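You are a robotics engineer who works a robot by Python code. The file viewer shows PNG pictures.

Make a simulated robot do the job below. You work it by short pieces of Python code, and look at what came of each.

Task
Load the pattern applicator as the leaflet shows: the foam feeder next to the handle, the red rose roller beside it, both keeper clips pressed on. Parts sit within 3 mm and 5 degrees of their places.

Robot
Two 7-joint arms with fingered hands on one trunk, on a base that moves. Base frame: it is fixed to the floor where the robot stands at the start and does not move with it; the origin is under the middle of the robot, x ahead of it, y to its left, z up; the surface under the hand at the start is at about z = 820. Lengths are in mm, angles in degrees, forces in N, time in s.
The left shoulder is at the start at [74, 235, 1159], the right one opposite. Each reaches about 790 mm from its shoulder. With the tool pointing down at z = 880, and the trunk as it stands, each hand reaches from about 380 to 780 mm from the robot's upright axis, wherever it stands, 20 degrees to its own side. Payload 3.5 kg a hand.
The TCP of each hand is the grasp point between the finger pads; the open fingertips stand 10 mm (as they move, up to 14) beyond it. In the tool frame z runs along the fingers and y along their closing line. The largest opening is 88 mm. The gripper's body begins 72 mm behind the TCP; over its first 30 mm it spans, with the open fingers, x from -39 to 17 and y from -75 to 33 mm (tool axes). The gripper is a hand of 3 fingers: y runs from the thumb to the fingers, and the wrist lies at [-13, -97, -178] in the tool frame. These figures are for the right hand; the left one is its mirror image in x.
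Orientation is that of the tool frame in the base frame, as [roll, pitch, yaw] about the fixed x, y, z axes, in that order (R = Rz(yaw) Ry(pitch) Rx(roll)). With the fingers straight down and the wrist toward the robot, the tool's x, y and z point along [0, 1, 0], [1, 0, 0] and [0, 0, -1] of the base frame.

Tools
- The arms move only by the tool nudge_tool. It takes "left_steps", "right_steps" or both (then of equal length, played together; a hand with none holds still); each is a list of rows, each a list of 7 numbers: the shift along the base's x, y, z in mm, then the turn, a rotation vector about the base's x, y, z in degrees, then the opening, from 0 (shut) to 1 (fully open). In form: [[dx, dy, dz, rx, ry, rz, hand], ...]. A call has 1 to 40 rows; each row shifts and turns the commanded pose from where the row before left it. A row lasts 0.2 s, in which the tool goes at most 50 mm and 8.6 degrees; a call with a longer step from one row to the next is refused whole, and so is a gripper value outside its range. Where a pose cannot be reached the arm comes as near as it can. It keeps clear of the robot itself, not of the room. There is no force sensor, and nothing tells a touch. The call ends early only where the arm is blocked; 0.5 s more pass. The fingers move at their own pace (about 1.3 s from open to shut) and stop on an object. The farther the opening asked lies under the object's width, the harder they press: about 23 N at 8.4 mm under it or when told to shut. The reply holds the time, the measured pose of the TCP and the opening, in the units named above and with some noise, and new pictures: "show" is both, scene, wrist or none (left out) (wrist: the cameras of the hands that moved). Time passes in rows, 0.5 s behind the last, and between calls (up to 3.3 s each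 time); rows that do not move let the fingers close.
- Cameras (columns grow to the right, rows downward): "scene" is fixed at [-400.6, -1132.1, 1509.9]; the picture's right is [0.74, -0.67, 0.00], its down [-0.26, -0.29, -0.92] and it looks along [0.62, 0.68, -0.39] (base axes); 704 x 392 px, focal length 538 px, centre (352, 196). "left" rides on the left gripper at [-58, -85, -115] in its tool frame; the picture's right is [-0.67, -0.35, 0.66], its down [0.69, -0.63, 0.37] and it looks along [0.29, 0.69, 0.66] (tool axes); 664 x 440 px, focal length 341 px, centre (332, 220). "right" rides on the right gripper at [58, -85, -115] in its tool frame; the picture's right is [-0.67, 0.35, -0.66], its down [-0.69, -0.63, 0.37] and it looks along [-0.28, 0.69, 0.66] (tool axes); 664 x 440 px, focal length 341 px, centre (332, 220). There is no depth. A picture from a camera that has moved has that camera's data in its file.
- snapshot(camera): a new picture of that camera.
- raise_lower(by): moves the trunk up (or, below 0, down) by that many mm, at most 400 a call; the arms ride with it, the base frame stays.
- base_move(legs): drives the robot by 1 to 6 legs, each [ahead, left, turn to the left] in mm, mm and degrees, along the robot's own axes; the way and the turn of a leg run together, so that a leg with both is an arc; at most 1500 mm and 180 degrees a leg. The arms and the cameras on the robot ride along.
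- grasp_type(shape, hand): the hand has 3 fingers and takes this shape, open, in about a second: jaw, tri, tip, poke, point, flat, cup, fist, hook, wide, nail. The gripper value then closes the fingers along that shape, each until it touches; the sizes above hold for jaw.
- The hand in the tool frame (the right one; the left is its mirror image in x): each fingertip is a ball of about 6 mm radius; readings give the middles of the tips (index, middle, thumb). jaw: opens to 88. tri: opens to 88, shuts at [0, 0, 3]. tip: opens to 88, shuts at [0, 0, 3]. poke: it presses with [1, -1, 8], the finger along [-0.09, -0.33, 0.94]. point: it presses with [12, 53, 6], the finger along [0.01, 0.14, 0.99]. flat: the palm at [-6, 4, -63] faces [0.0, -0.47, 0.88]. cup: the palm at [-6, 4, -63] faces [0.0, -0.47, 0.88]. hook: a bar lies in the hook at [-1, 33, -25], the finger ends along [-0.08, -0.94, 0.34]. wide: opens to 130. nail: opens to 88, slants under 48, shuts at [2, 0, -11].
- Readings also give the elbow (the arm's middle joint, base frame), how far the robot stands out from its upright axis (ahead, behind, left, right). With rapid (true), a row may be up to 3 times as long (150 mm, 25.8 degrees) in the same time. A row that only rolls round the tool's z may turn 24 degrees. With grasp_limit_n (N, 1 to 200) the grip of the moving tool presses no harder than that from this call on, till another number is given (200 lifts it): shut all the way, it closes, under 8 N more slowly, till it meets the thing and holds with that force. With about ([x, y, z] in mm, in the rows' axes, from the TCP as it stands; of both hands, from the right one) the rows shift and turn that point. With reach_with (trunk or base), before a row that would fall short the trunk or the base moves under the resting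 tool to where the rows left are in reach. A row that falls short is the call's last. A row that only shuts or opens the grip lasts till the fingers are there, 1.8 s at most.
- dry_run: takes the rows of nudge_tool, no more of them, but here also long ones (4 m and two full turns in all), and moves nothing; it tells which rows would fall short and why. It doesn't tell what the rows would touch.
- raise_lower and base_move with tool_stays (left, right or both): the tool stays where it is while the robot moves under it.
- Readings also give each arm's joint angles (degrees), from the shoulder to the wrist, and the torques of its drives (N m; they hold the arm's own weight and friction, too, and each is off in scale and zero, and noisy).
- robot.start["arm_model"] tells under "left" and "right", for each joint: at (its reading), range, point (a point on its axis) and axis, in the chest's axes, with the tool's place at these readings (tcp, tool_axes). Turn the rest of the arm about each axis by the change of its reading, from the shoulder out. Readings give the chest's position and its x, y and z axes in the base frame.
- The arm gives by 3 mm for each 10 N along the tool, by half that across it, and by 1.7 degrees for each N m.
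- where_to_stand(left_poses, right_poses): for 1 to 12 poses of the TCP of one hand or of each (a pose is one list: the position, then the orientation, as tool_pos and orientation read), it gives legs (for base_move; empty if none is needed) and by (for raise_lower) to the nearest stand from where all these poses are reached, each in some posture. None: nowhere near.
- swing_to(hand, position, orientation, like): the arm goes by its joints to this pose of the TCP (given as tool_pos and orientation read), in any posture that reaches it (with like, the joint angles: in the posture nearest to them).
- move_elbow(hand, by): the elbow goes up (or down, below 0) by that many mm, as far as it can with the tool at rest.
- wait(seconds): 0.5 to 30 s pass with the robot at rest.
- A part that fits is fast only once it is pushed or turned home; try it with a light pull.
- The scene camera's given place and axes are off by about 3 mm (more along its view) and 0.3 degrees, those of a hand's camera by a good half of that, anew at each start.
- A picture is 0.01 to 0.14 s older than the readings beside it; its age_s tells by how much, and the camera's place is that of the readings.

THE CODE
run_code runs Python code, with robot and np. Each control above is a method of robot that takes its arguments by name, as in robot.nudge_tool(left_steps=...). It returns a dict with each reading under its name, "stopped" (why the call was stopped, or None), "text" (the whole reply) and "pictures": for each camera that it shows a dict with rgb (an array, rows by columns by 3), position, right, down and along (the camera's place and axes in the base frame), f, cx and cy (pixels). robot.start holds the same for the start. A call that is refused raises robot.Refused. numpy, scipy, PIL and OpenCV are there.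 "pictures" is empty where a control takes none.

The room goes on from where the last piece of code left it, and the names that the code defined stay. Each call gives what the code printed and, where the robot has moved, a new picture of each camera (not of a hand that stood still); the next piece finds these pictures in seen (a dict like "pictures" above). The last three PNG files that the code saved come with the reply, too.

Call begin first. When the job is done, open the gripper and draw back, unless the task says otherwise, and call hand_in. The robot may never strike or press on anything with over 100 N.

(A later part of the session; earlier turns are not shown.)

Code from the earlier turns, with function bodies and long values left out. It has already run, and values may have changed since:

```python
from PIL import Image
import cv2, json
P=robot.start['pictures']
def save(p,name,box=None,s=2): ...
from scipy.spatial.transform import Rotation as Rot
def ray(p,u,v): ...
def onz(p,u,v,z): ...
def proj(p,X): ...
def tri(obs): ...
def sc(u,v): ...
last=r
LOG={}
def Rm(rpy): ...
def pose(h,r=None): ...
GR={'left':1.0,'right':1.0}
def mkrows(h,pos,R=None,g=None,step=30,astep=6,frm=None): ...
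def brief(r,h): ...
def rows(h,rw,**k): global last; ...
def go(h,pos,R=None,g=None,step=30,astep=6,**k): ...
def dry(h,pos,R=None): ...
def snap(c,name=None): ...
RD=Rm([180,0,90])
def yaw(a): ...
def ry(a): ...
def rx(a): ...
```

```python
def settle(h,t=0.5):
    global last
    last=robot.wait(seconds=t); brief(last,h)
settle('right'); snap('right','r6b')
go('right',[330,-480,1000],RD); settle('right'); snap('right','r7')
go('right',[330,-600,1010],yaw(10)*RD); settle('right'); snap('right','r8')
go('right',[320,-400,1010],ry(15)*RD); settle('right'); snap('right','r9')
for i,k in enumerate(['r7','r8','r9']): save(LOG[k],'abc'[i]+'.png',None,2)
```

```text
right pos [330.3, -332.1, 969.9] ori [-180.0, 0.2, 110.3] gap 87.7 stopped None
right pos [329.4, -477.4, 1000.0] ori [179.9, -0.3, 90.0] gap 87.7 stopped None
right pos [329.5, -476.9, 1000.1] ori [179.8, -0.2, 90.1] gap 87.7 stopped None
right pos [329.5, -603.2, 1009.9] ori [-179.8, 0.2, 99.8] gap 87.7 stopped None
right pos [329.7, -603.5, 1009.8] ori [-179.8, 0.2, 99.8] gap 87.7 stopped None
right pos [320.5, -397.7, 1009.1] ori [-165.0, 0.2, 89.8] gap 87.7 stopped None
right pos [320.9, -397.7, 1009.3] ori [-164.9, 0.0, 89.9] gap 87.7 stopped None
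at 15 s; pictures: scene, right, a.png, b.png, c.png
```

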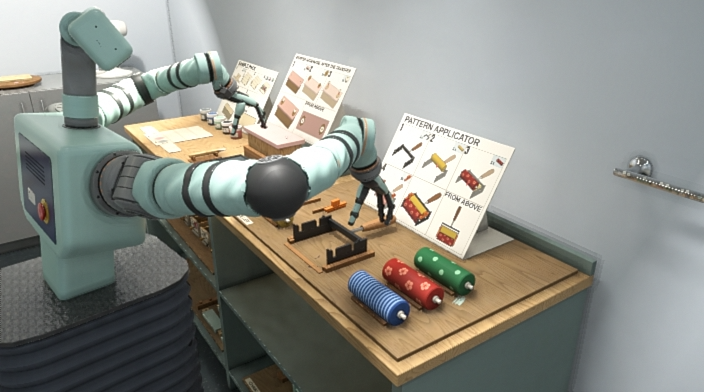

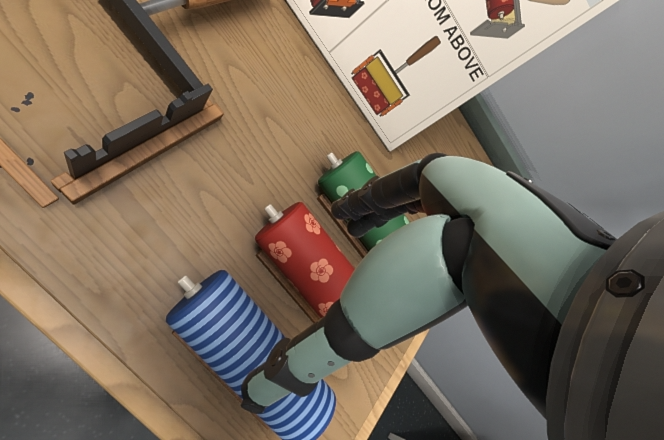

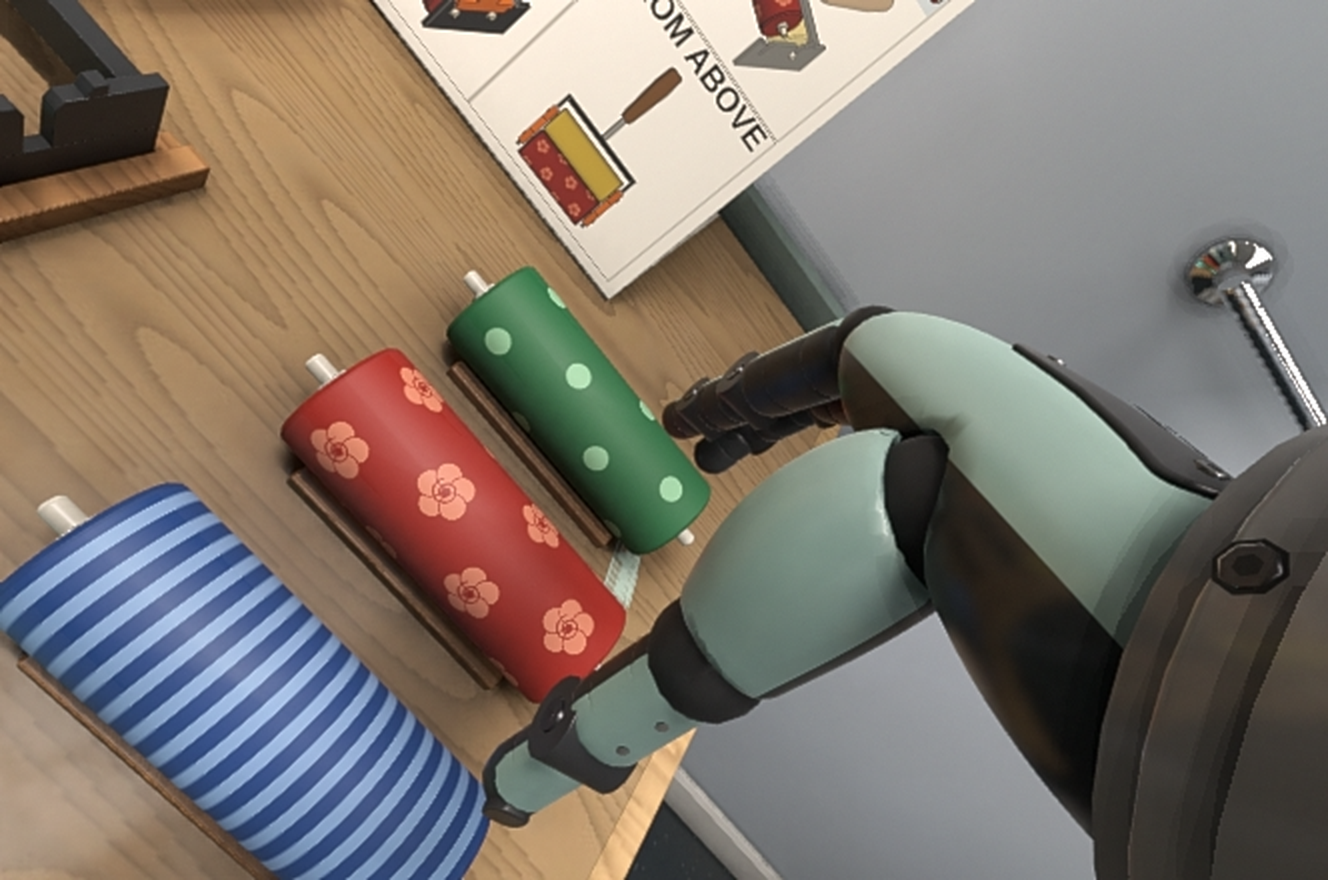

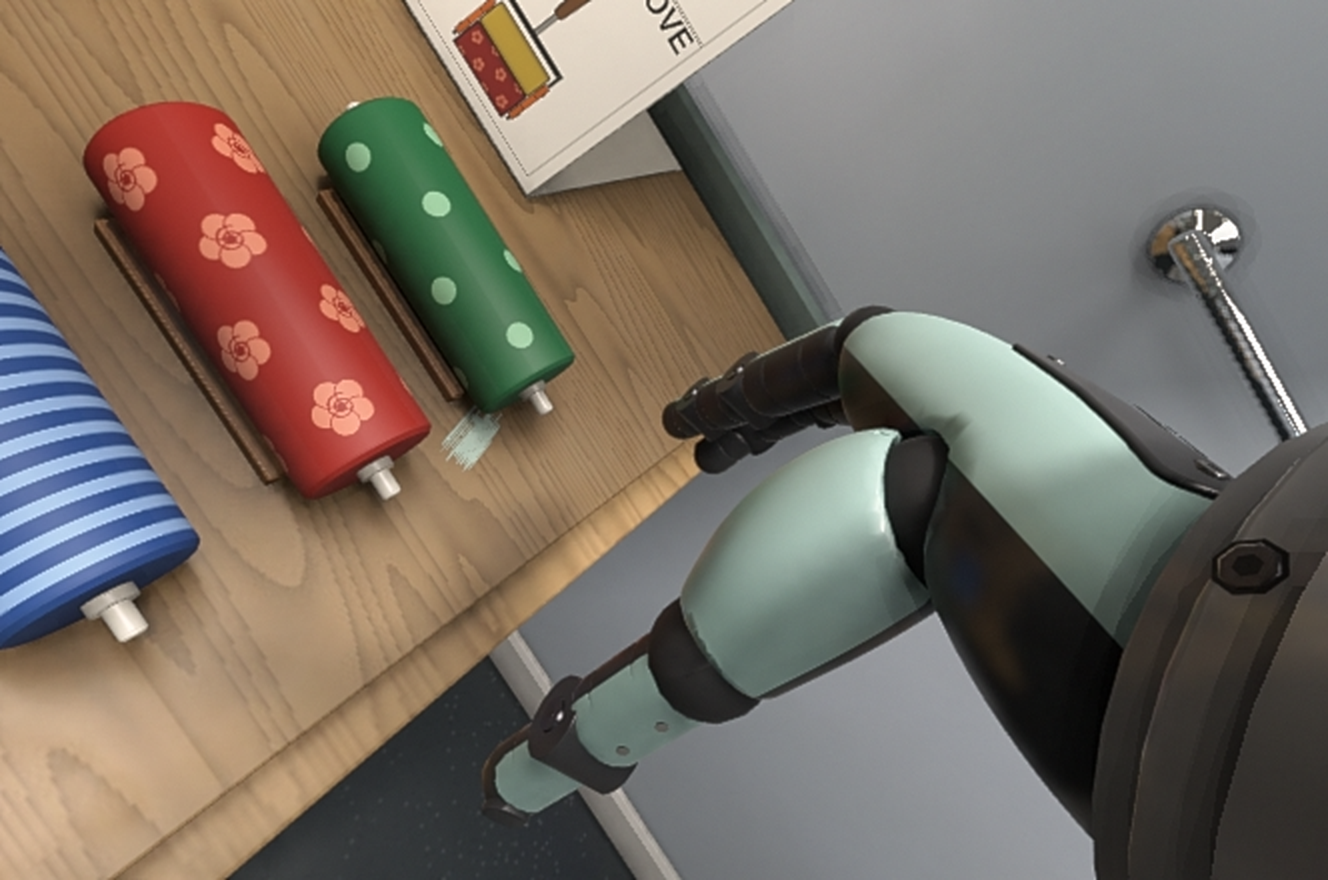

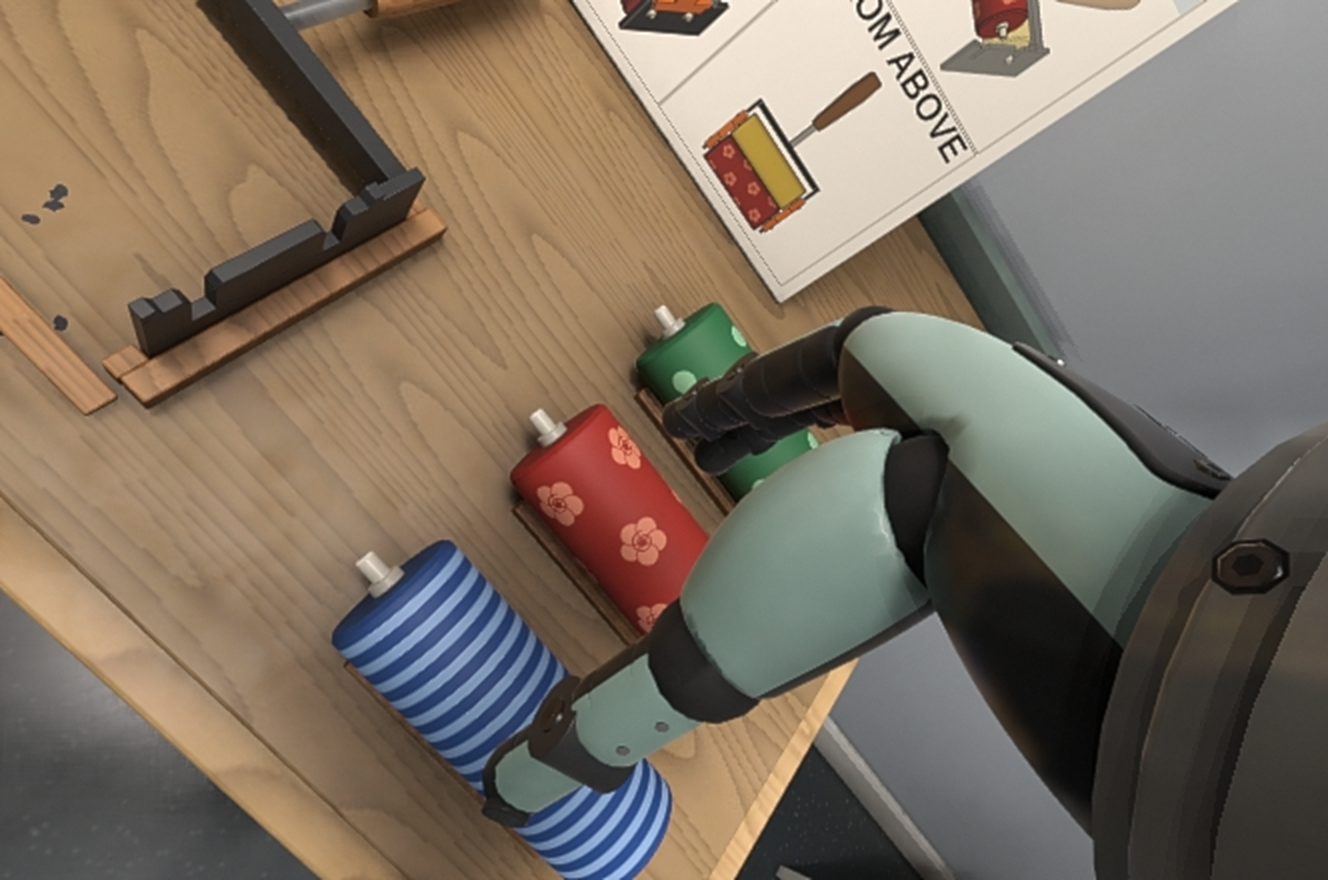

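```python
go('right',[300,-250,1000],rx(20)*ry(15)*RD); settle('right'); snap('right','r10')
go('right',[300,-230,990],rx(-15)*ry(15)*yaw(-15)*RD); settle('right'); snap('right','r11')
go('right',[330,-380,1020],RD)
go('left',[470,110,990],RD); settle('left'); snap('left','l2')
save(LOG['r10'],'a.png');save(LOG['r11'],'b.png');save(LOG['l2'],'c.png')
```

```text
right pos [300.2, -250.5, 998.6] ori [-165.0, -19.9, 90.1] gap 87.7 stopped None
right pos [300.1, -250.9, 999.1] ori [-165.0, -19.9, 90.1] gap 87.7 stopped None
right pos [297.8, -228.4, 990.2] ori [-169.5, 18.1, 75.0] gap 87.7 stopped None
right pos [299.1, -229.0, 990.6] ori [-169.5, 18.1, 75.0] gap 87.7 stopped None
right pos [328.8, -380.9, 1022.7] ori [-179.9, -0.2, 89.7] gap 87.7 stopped None
left pos [468.6, 110.1, 992.0] ori [-179.9, 0.0, 89.9] gap 87.9 stopped None
left pos [468.7, 110.3, 992.1] ori [-179.9, 0.0, 89.9] gap 87.9 stopped None
at 24 s; pictures: scene, right, left, a.png, b.png, c.png
```

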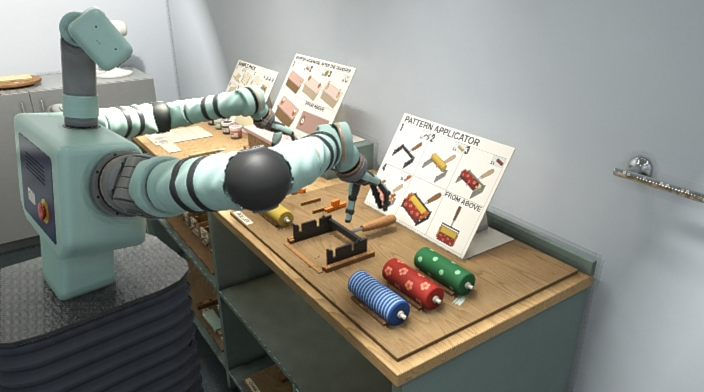

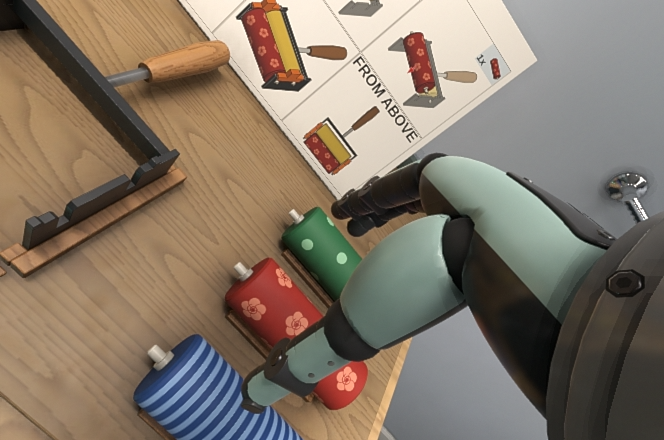

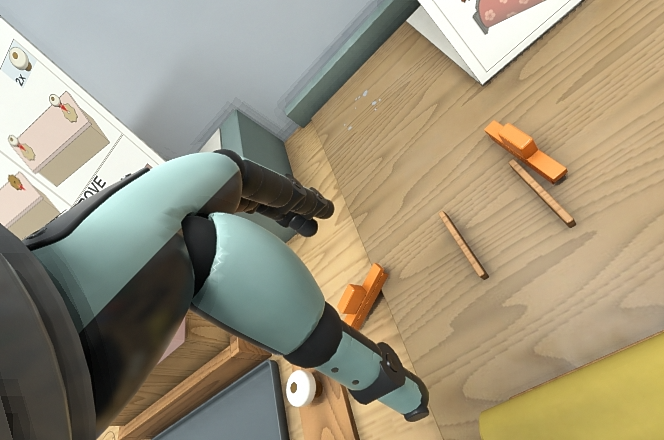

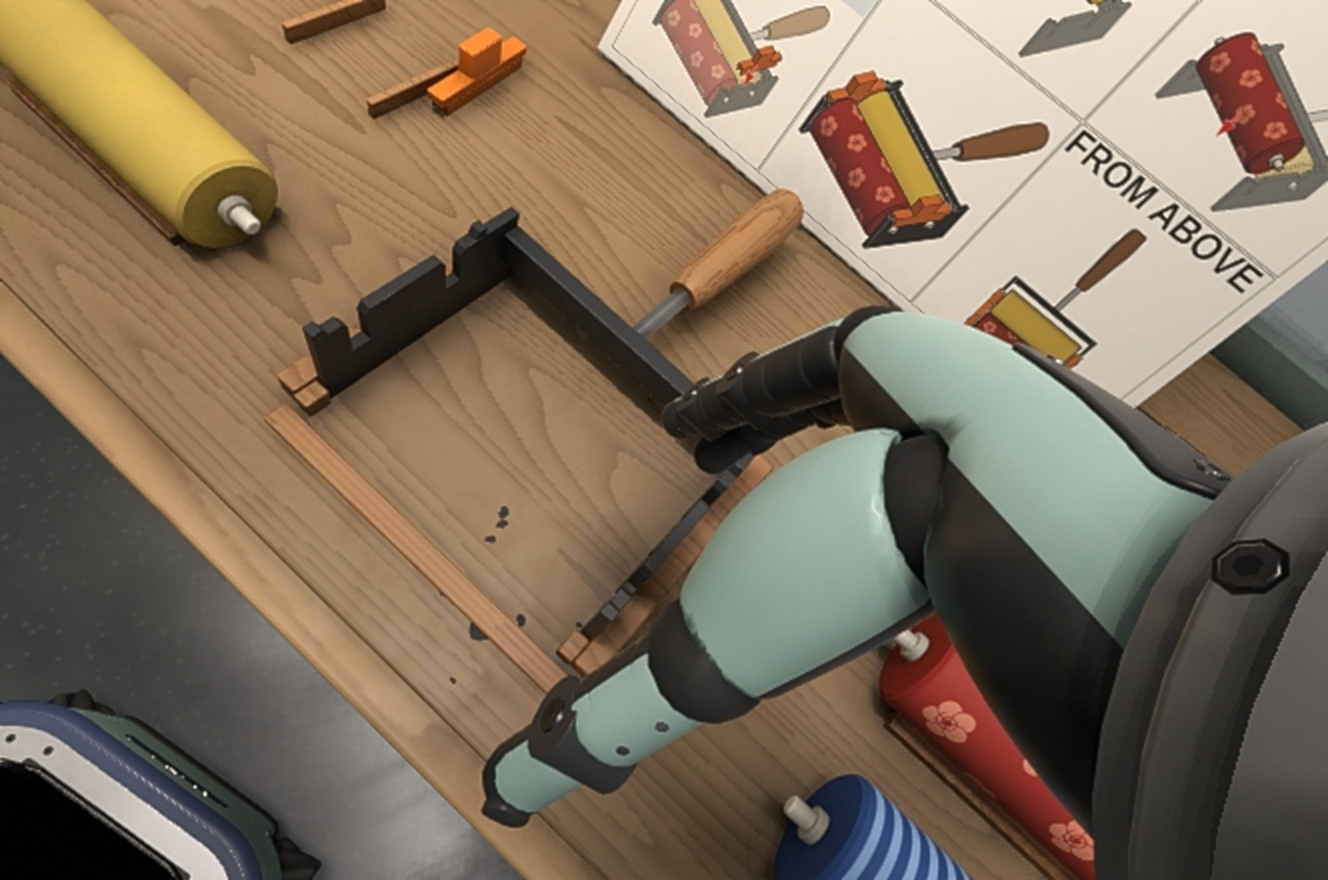

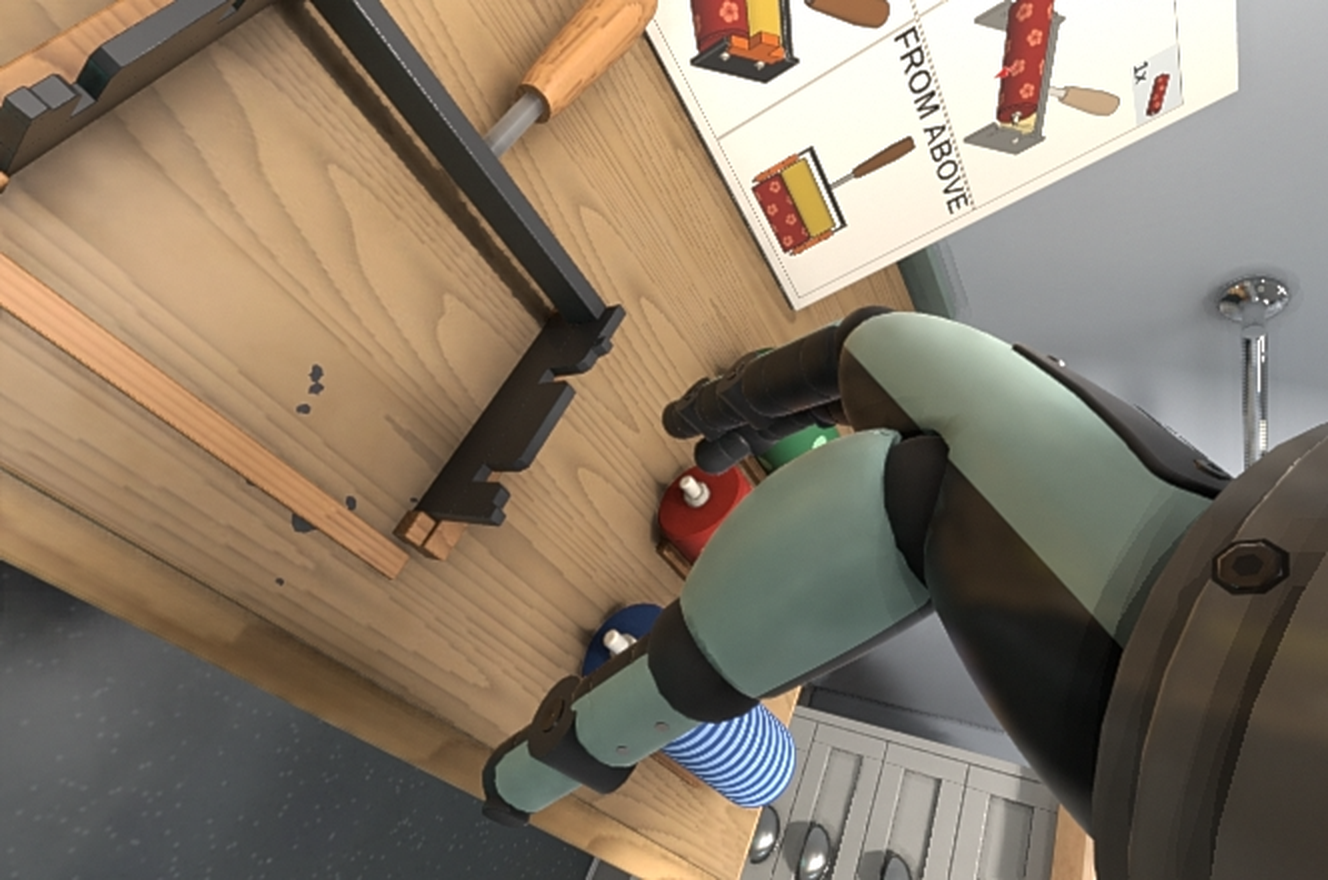

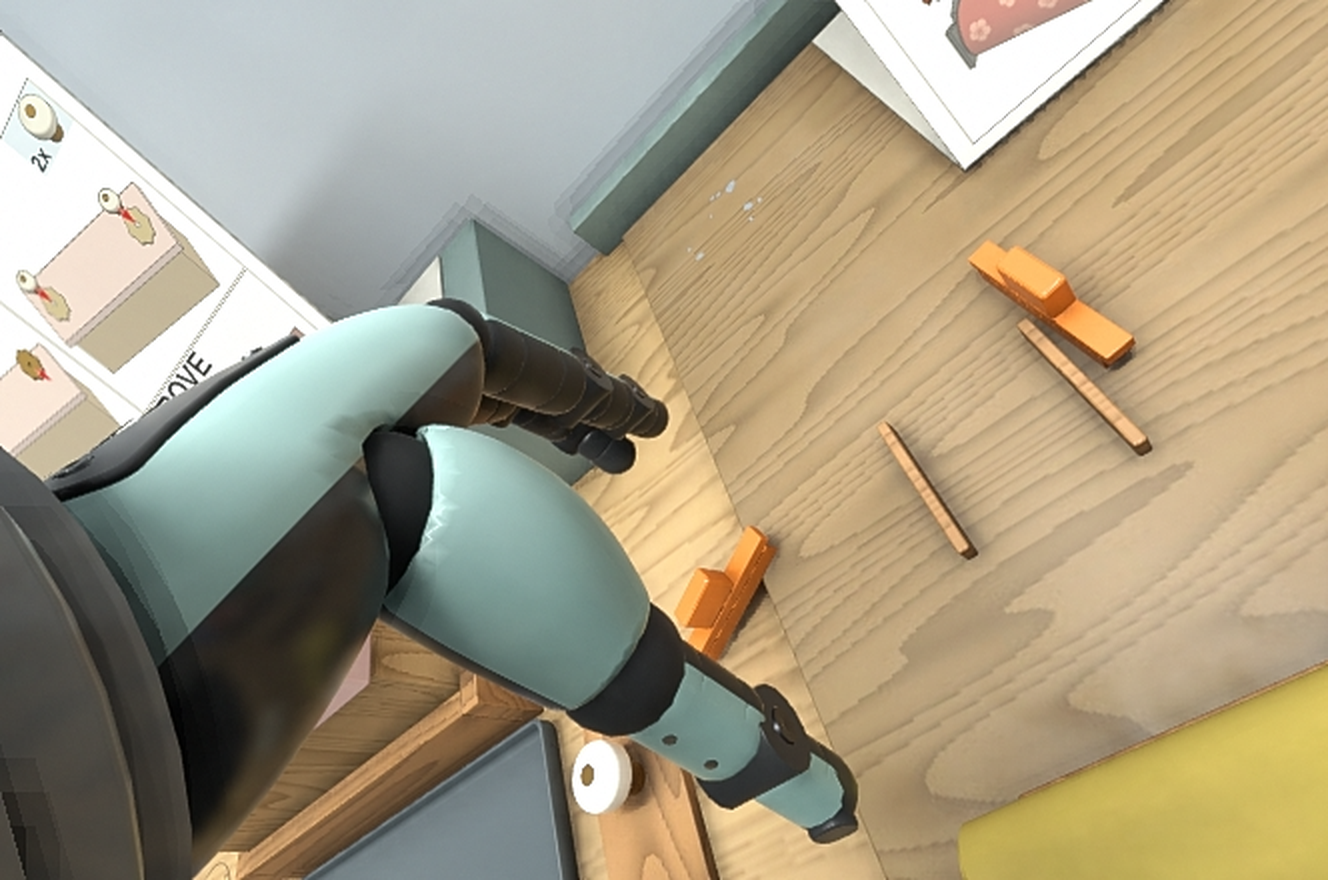

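```python
go('left',[500,230,1010],RD); settle('left'); snap('left','l3')
go('left',[480,190,1000],ry(15)*yaw(25)*RD); settle('left'); snap('left','l4')
go('left',[350,190,1000],ry(10)*yaw(-15)*RD); settle('left'); snap('left','l5')
save(LOG['l3'],'a.png');save(LOG['l4'],'b.png');save(LOG['l5'],'c.png')
```

```text
left pos [500.2, 231.8, 1008.7] ori [-179.9, 0.1, 89.9] gap 87.9 stopped None
left pos [500.1, 231.9, 1008.8] ori [-179.9, 0.0, 89.9] gap 87.9 stopped None
left pos [481.5, 188.6, 999.6] ori [-166.5, -6.4, 114.4] gap 87.9 stopped None
left pos [481.6, 188.9, 999.8] ori [-166.5, -6.4, 114.4] gap 87.9 stopped None
left pos [348.9, 189.8, 998.7] ori [-170.5, 2.4, 75.2] gap 87.9 stopped None
left pos [348.8, 190.7, 999.9] ori [-170.4, 2.4, 75.3] gap 87.9 stopped None
at 31 s; pictures: scene, left, a.png, b.png, c.png
```

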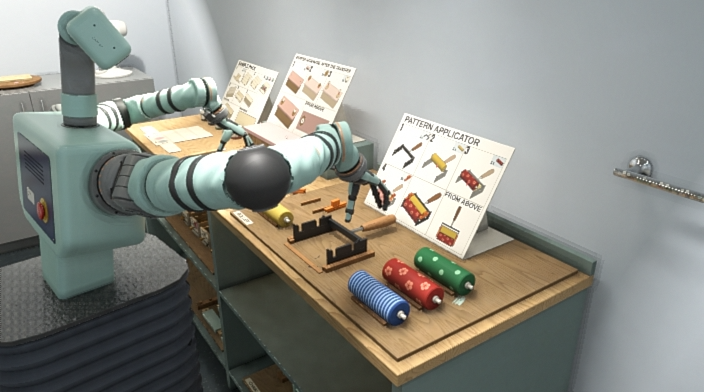

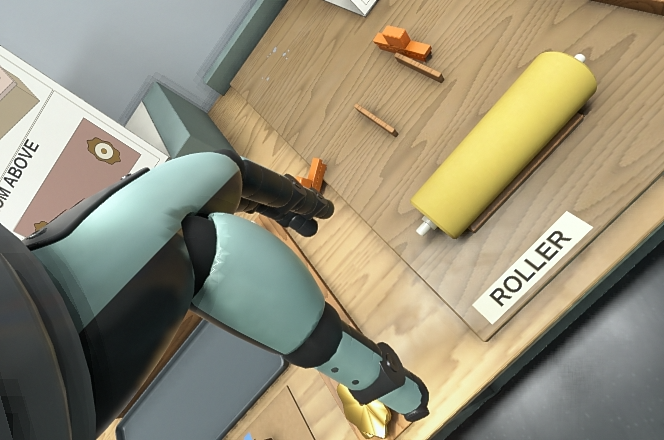

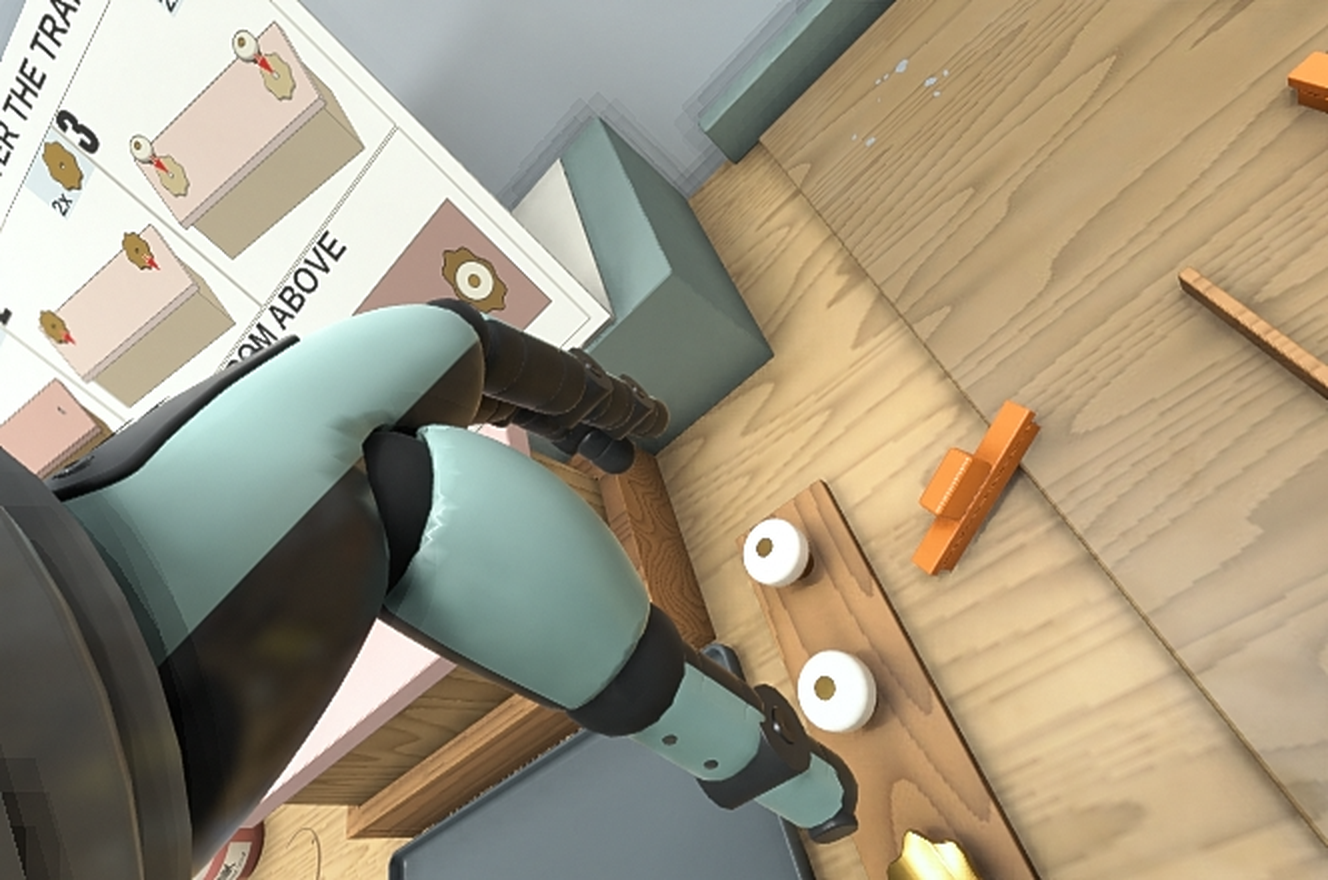

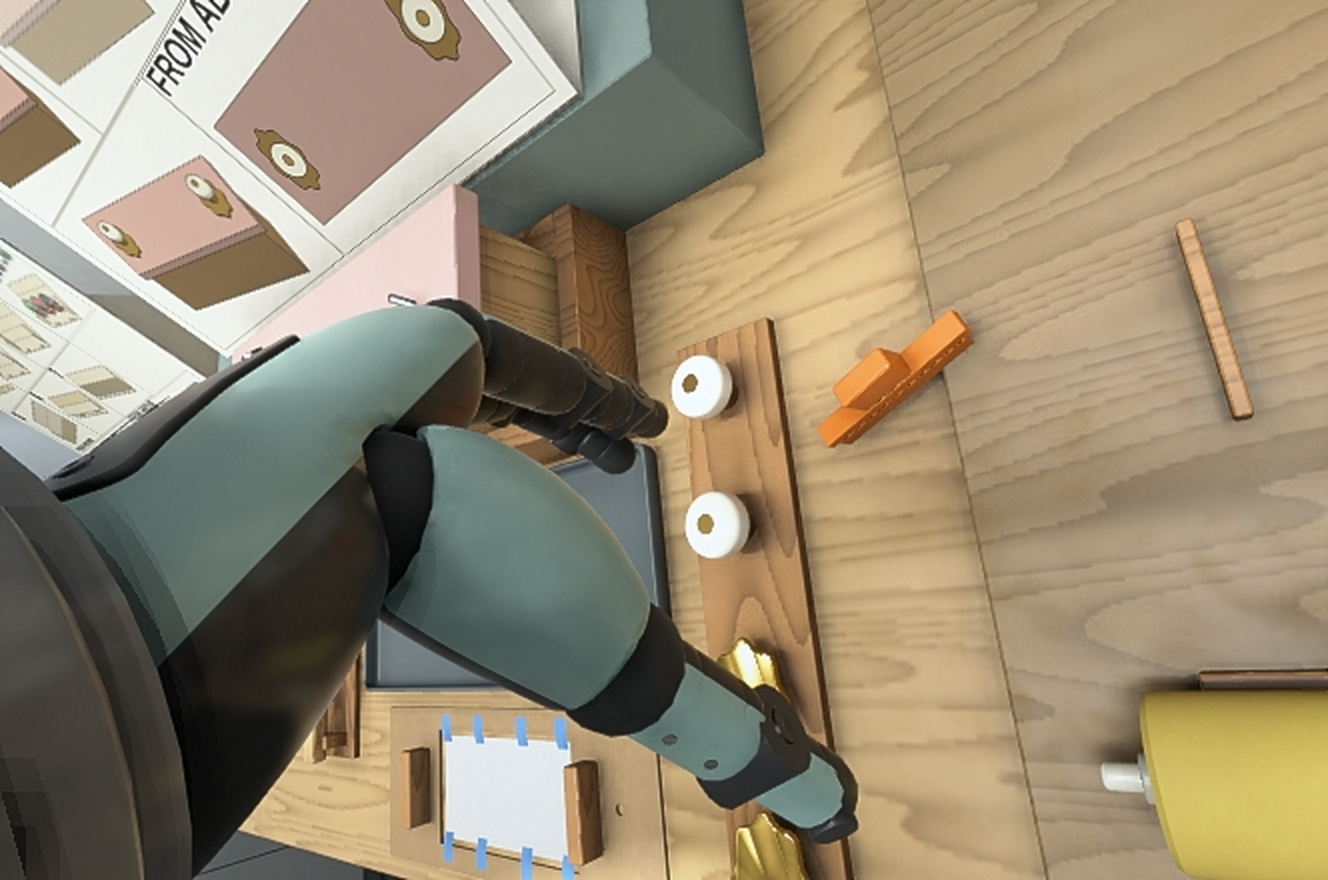

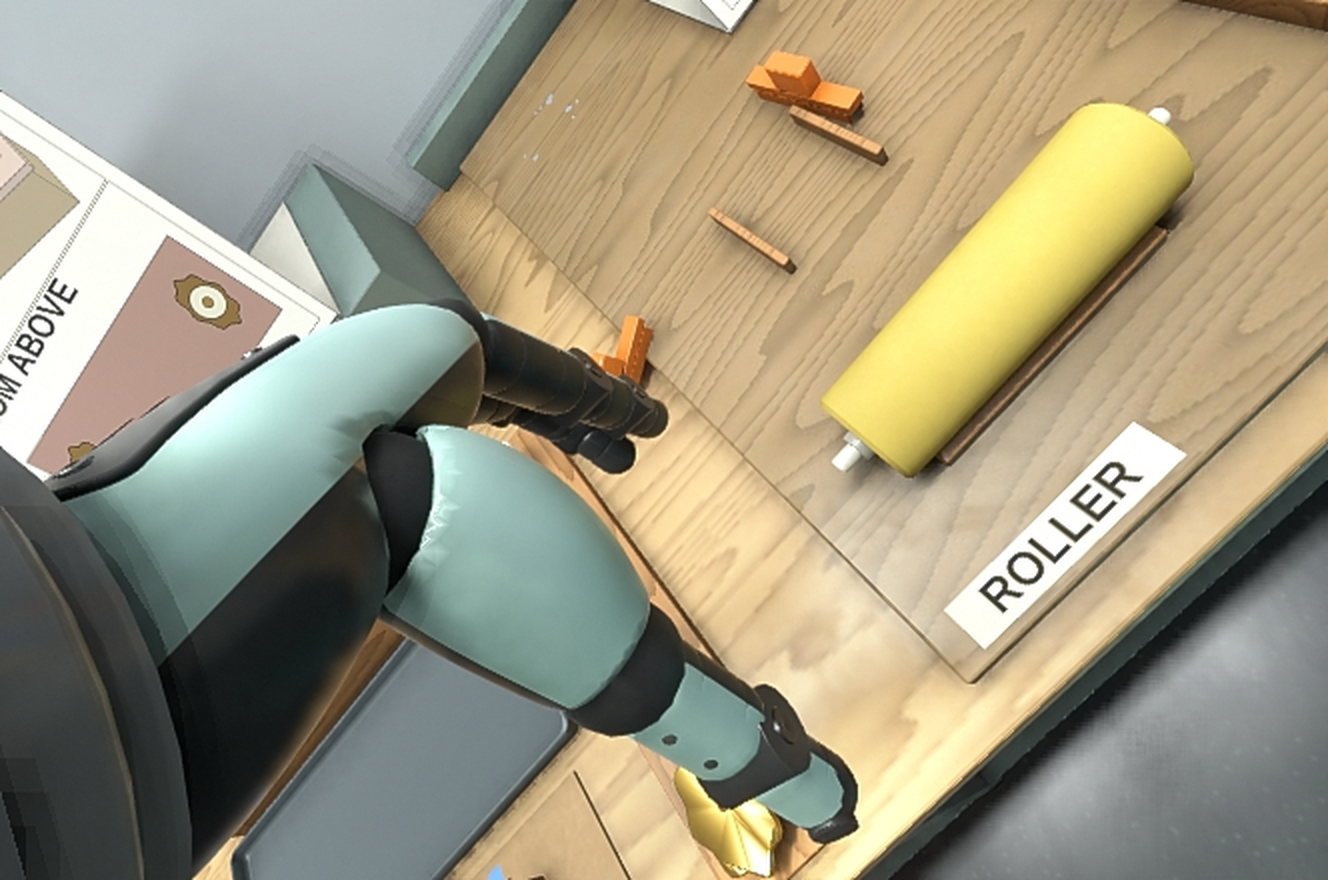

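```python
go('left',[330,90,1000],rx(10)*RD); settle('left'); snap('left','l6')
go('left',[320,-40,1000],ry(10)*RD); settle('left'); snap('left','l7')
go('left',[330,0,990],rx(-20)*ry(5)*yaw(-10)*RD); settle('left'); snap('left','l8')
save(LOG['l6'],'a.png');save(LOG['l7'],'b.png');save(LOG['l8'],'c.png')
```

```text
left pos [331.2, 89.0, 1000.8] ori [-180.0, -9.9, 90.1] gap 87.9 stopped None
left pos [331.2, 88.6, 1000.7] ori [-179.9, -9.9, 89.9] gap 87.9 stopped None
left pos [317.2, -36.8, 1001.0] ori [-170.1, -0.3, 90.1] gap 87.9 stopped None
left pos [317.4, -37.2, 1000.8] ori [-170.1, -0.3, 90.1] gap 87.9 stopped None
left pos [331.5, -1.7, 989.1] ori [-178.7, 21.0, 79.5] gap 87.9 stopped None
left pos [331.4, -1.4, 989.1] ori [-178.6, 20.9, 79.5] gap 87.9 stopped None
at 37 s; pictures: scene, left, a.png, b.png, c.png
```

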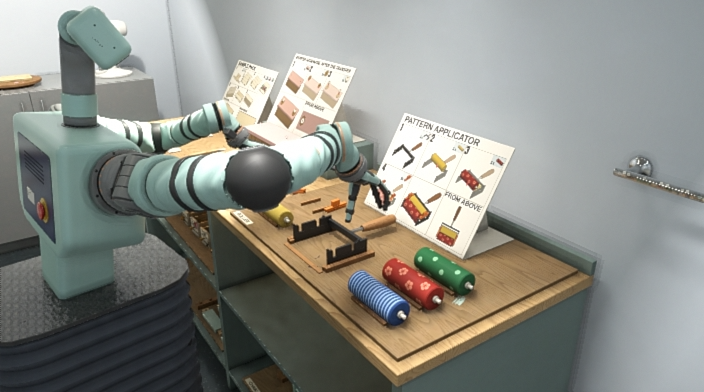

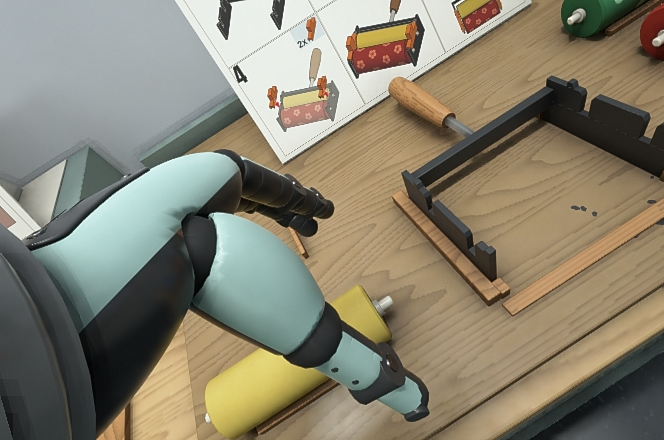

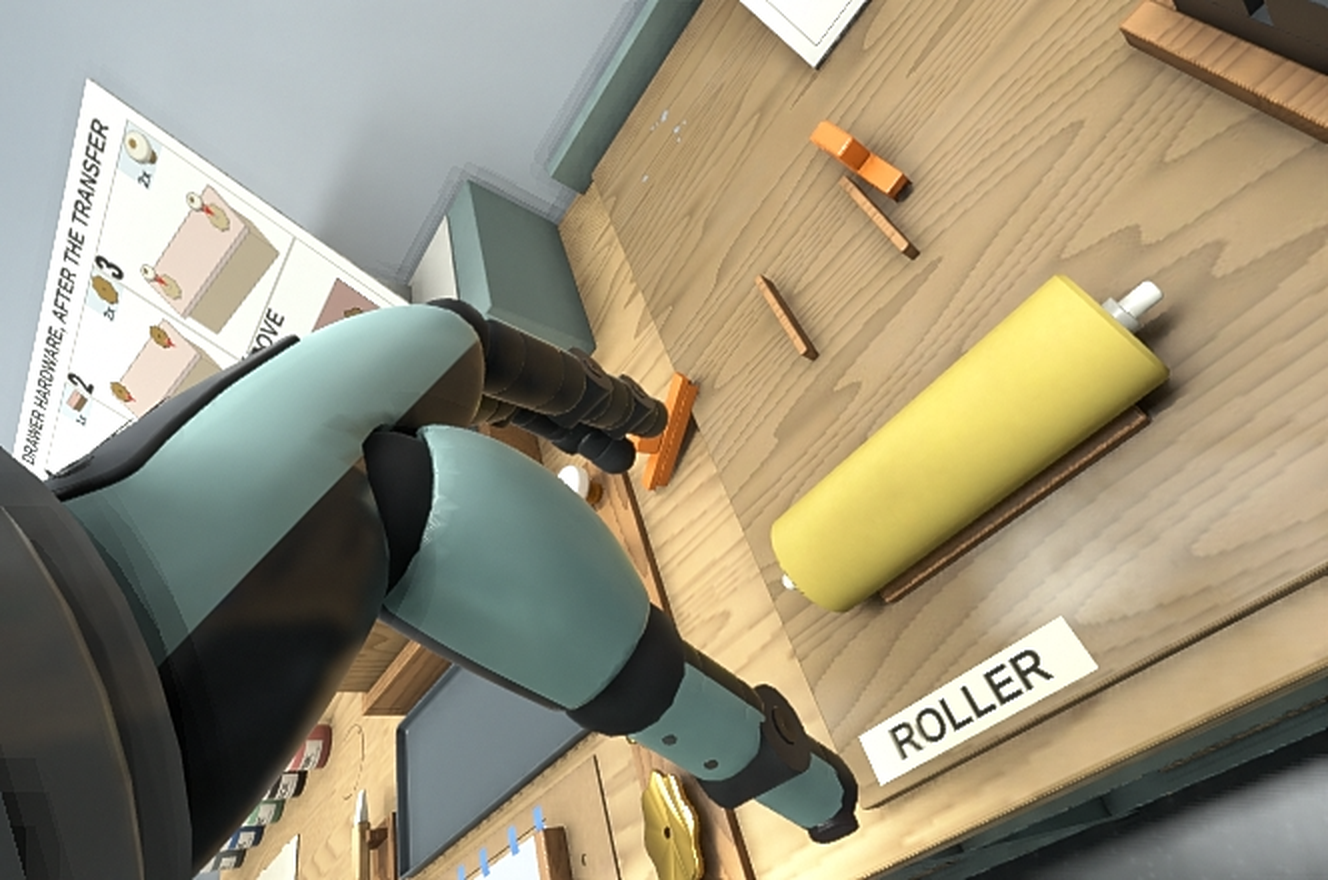

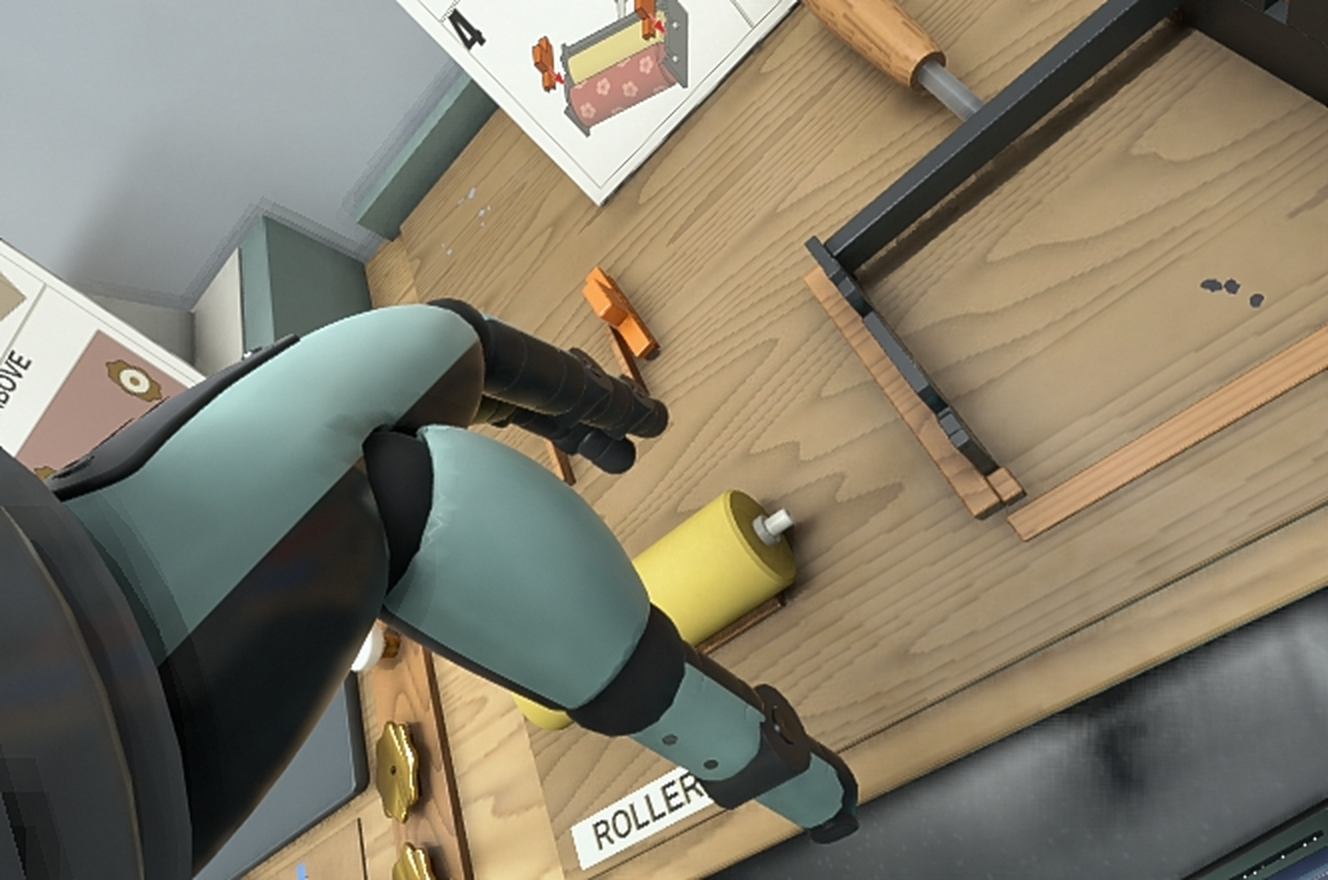

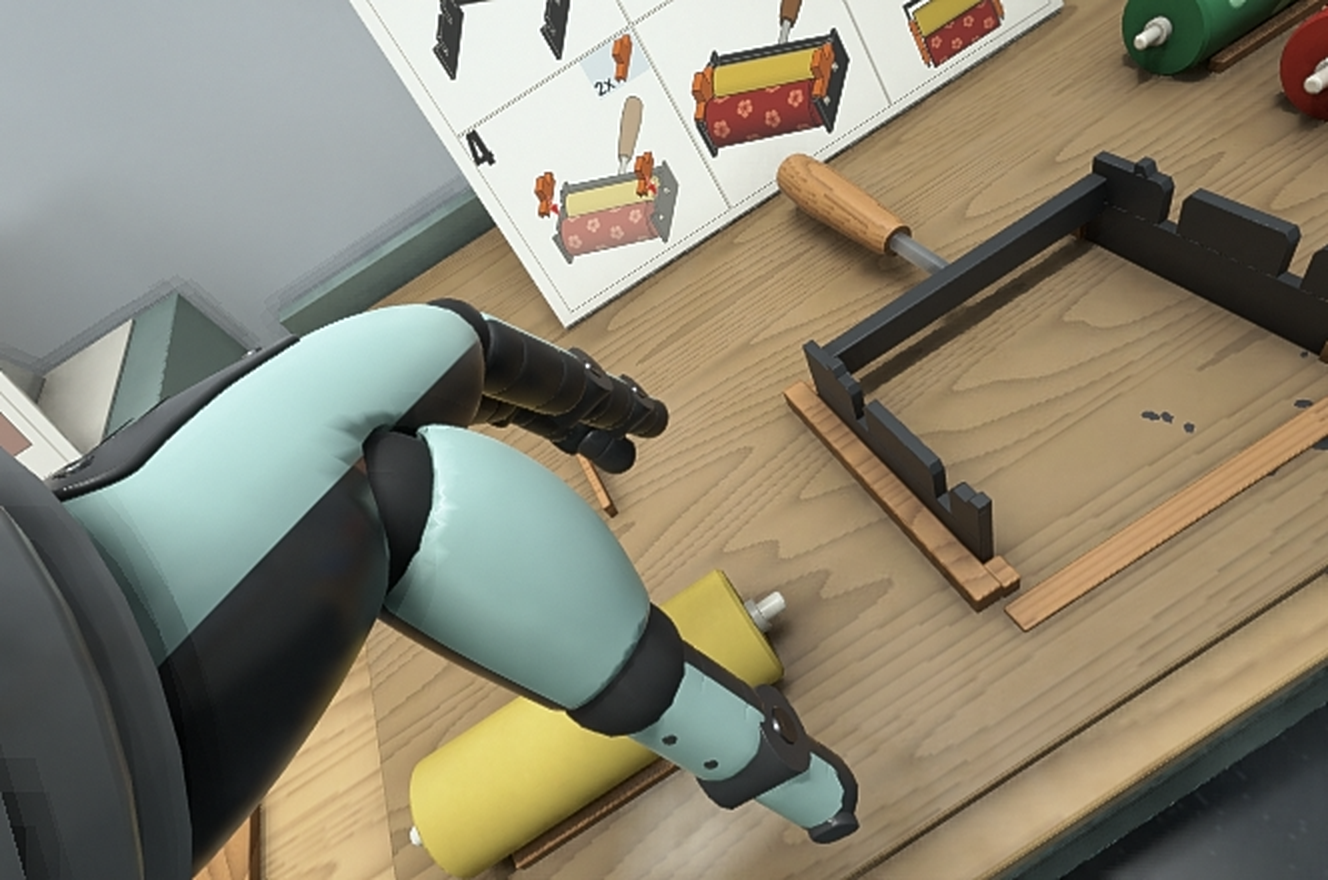

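```python
from scipy.optimize import least_squares
from scipy import ndimage as ndi
# hand mask (right cam), mirrored for left
poly=np.array([[325,205],[350,180],[420,148],[450,148],[520,170],[610,215],[664,205],[664,440],[540,440],[500,330],[460,318],[390,352],[330,385],[300,402],[250,420],[235,405],[240,378],[275,335],[318,318],[336,290],[355,245],[335,232]])
mR=np.ones((440,664),np.uint8);cv2.fillPoly(mR,[poly],0);mR=cv2.erode(mR,np.ones((7,7)))
mL=mR[:,::-1].copy()
X0,X1,Y0,Y1=230,760,-680,260;RES=0.7
def ortho(p,z,box=(X0,X1,Y0,Y1),res=RES,mask=None):
    xs=np.arange(box[1],box[0],-res);ys=np.arange(box[3],box[2],-res)
    G=np.stack(np.broadcast_arrays(xs[:,None],ys[None,:],np.array(z,float)),-1)
    uv=proj(p,G).astype(np.float32)-OFF
    w=(G-p['position'])@p['along']
    uv[w<10]=-100
    im=cv2.remap(p['rgb'],uv[...,0],uv[...,1],cv2.INTER_CUBIC)
    m=cv2.remap(mask if mask is not None else np.ones(p['rgb'].shape[:2],np.uint8),uv[...,0],uv[...,1],cv2.INTER_NEAREST)
    return im,m
OFF=0.5  # pixel centre convention: continuous coords, pixel i covers [i,i+1]
keys=[k for k in LOG if k[0] in 'rl' and k not in('r6',)]
O={}
for k in keys:
    im,m=ortho(LOG[k],840,mask=mR if k[0]=='r' else mL)
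    O[k]=(im,m)
Image.fromarray(O['r2'][0]).save('a.png');Image.fromarray(O['l7'][0]).save('b.png');Image.fromarray(O['r10'][0]).save('c.png')
print(keys)
```

```text
['r0', 'l0', 'r1', 'l1', 'r2', 'r3', 'r4', 'r5', 'r6b', 'r7', 'r8', 'r9', 'r10', 'r11', 'l2', 'l3', 'l4', 'l5', 'l6', 'l7', 'l8']
at 37 s; pictures: a.png, b.png, c.png
```

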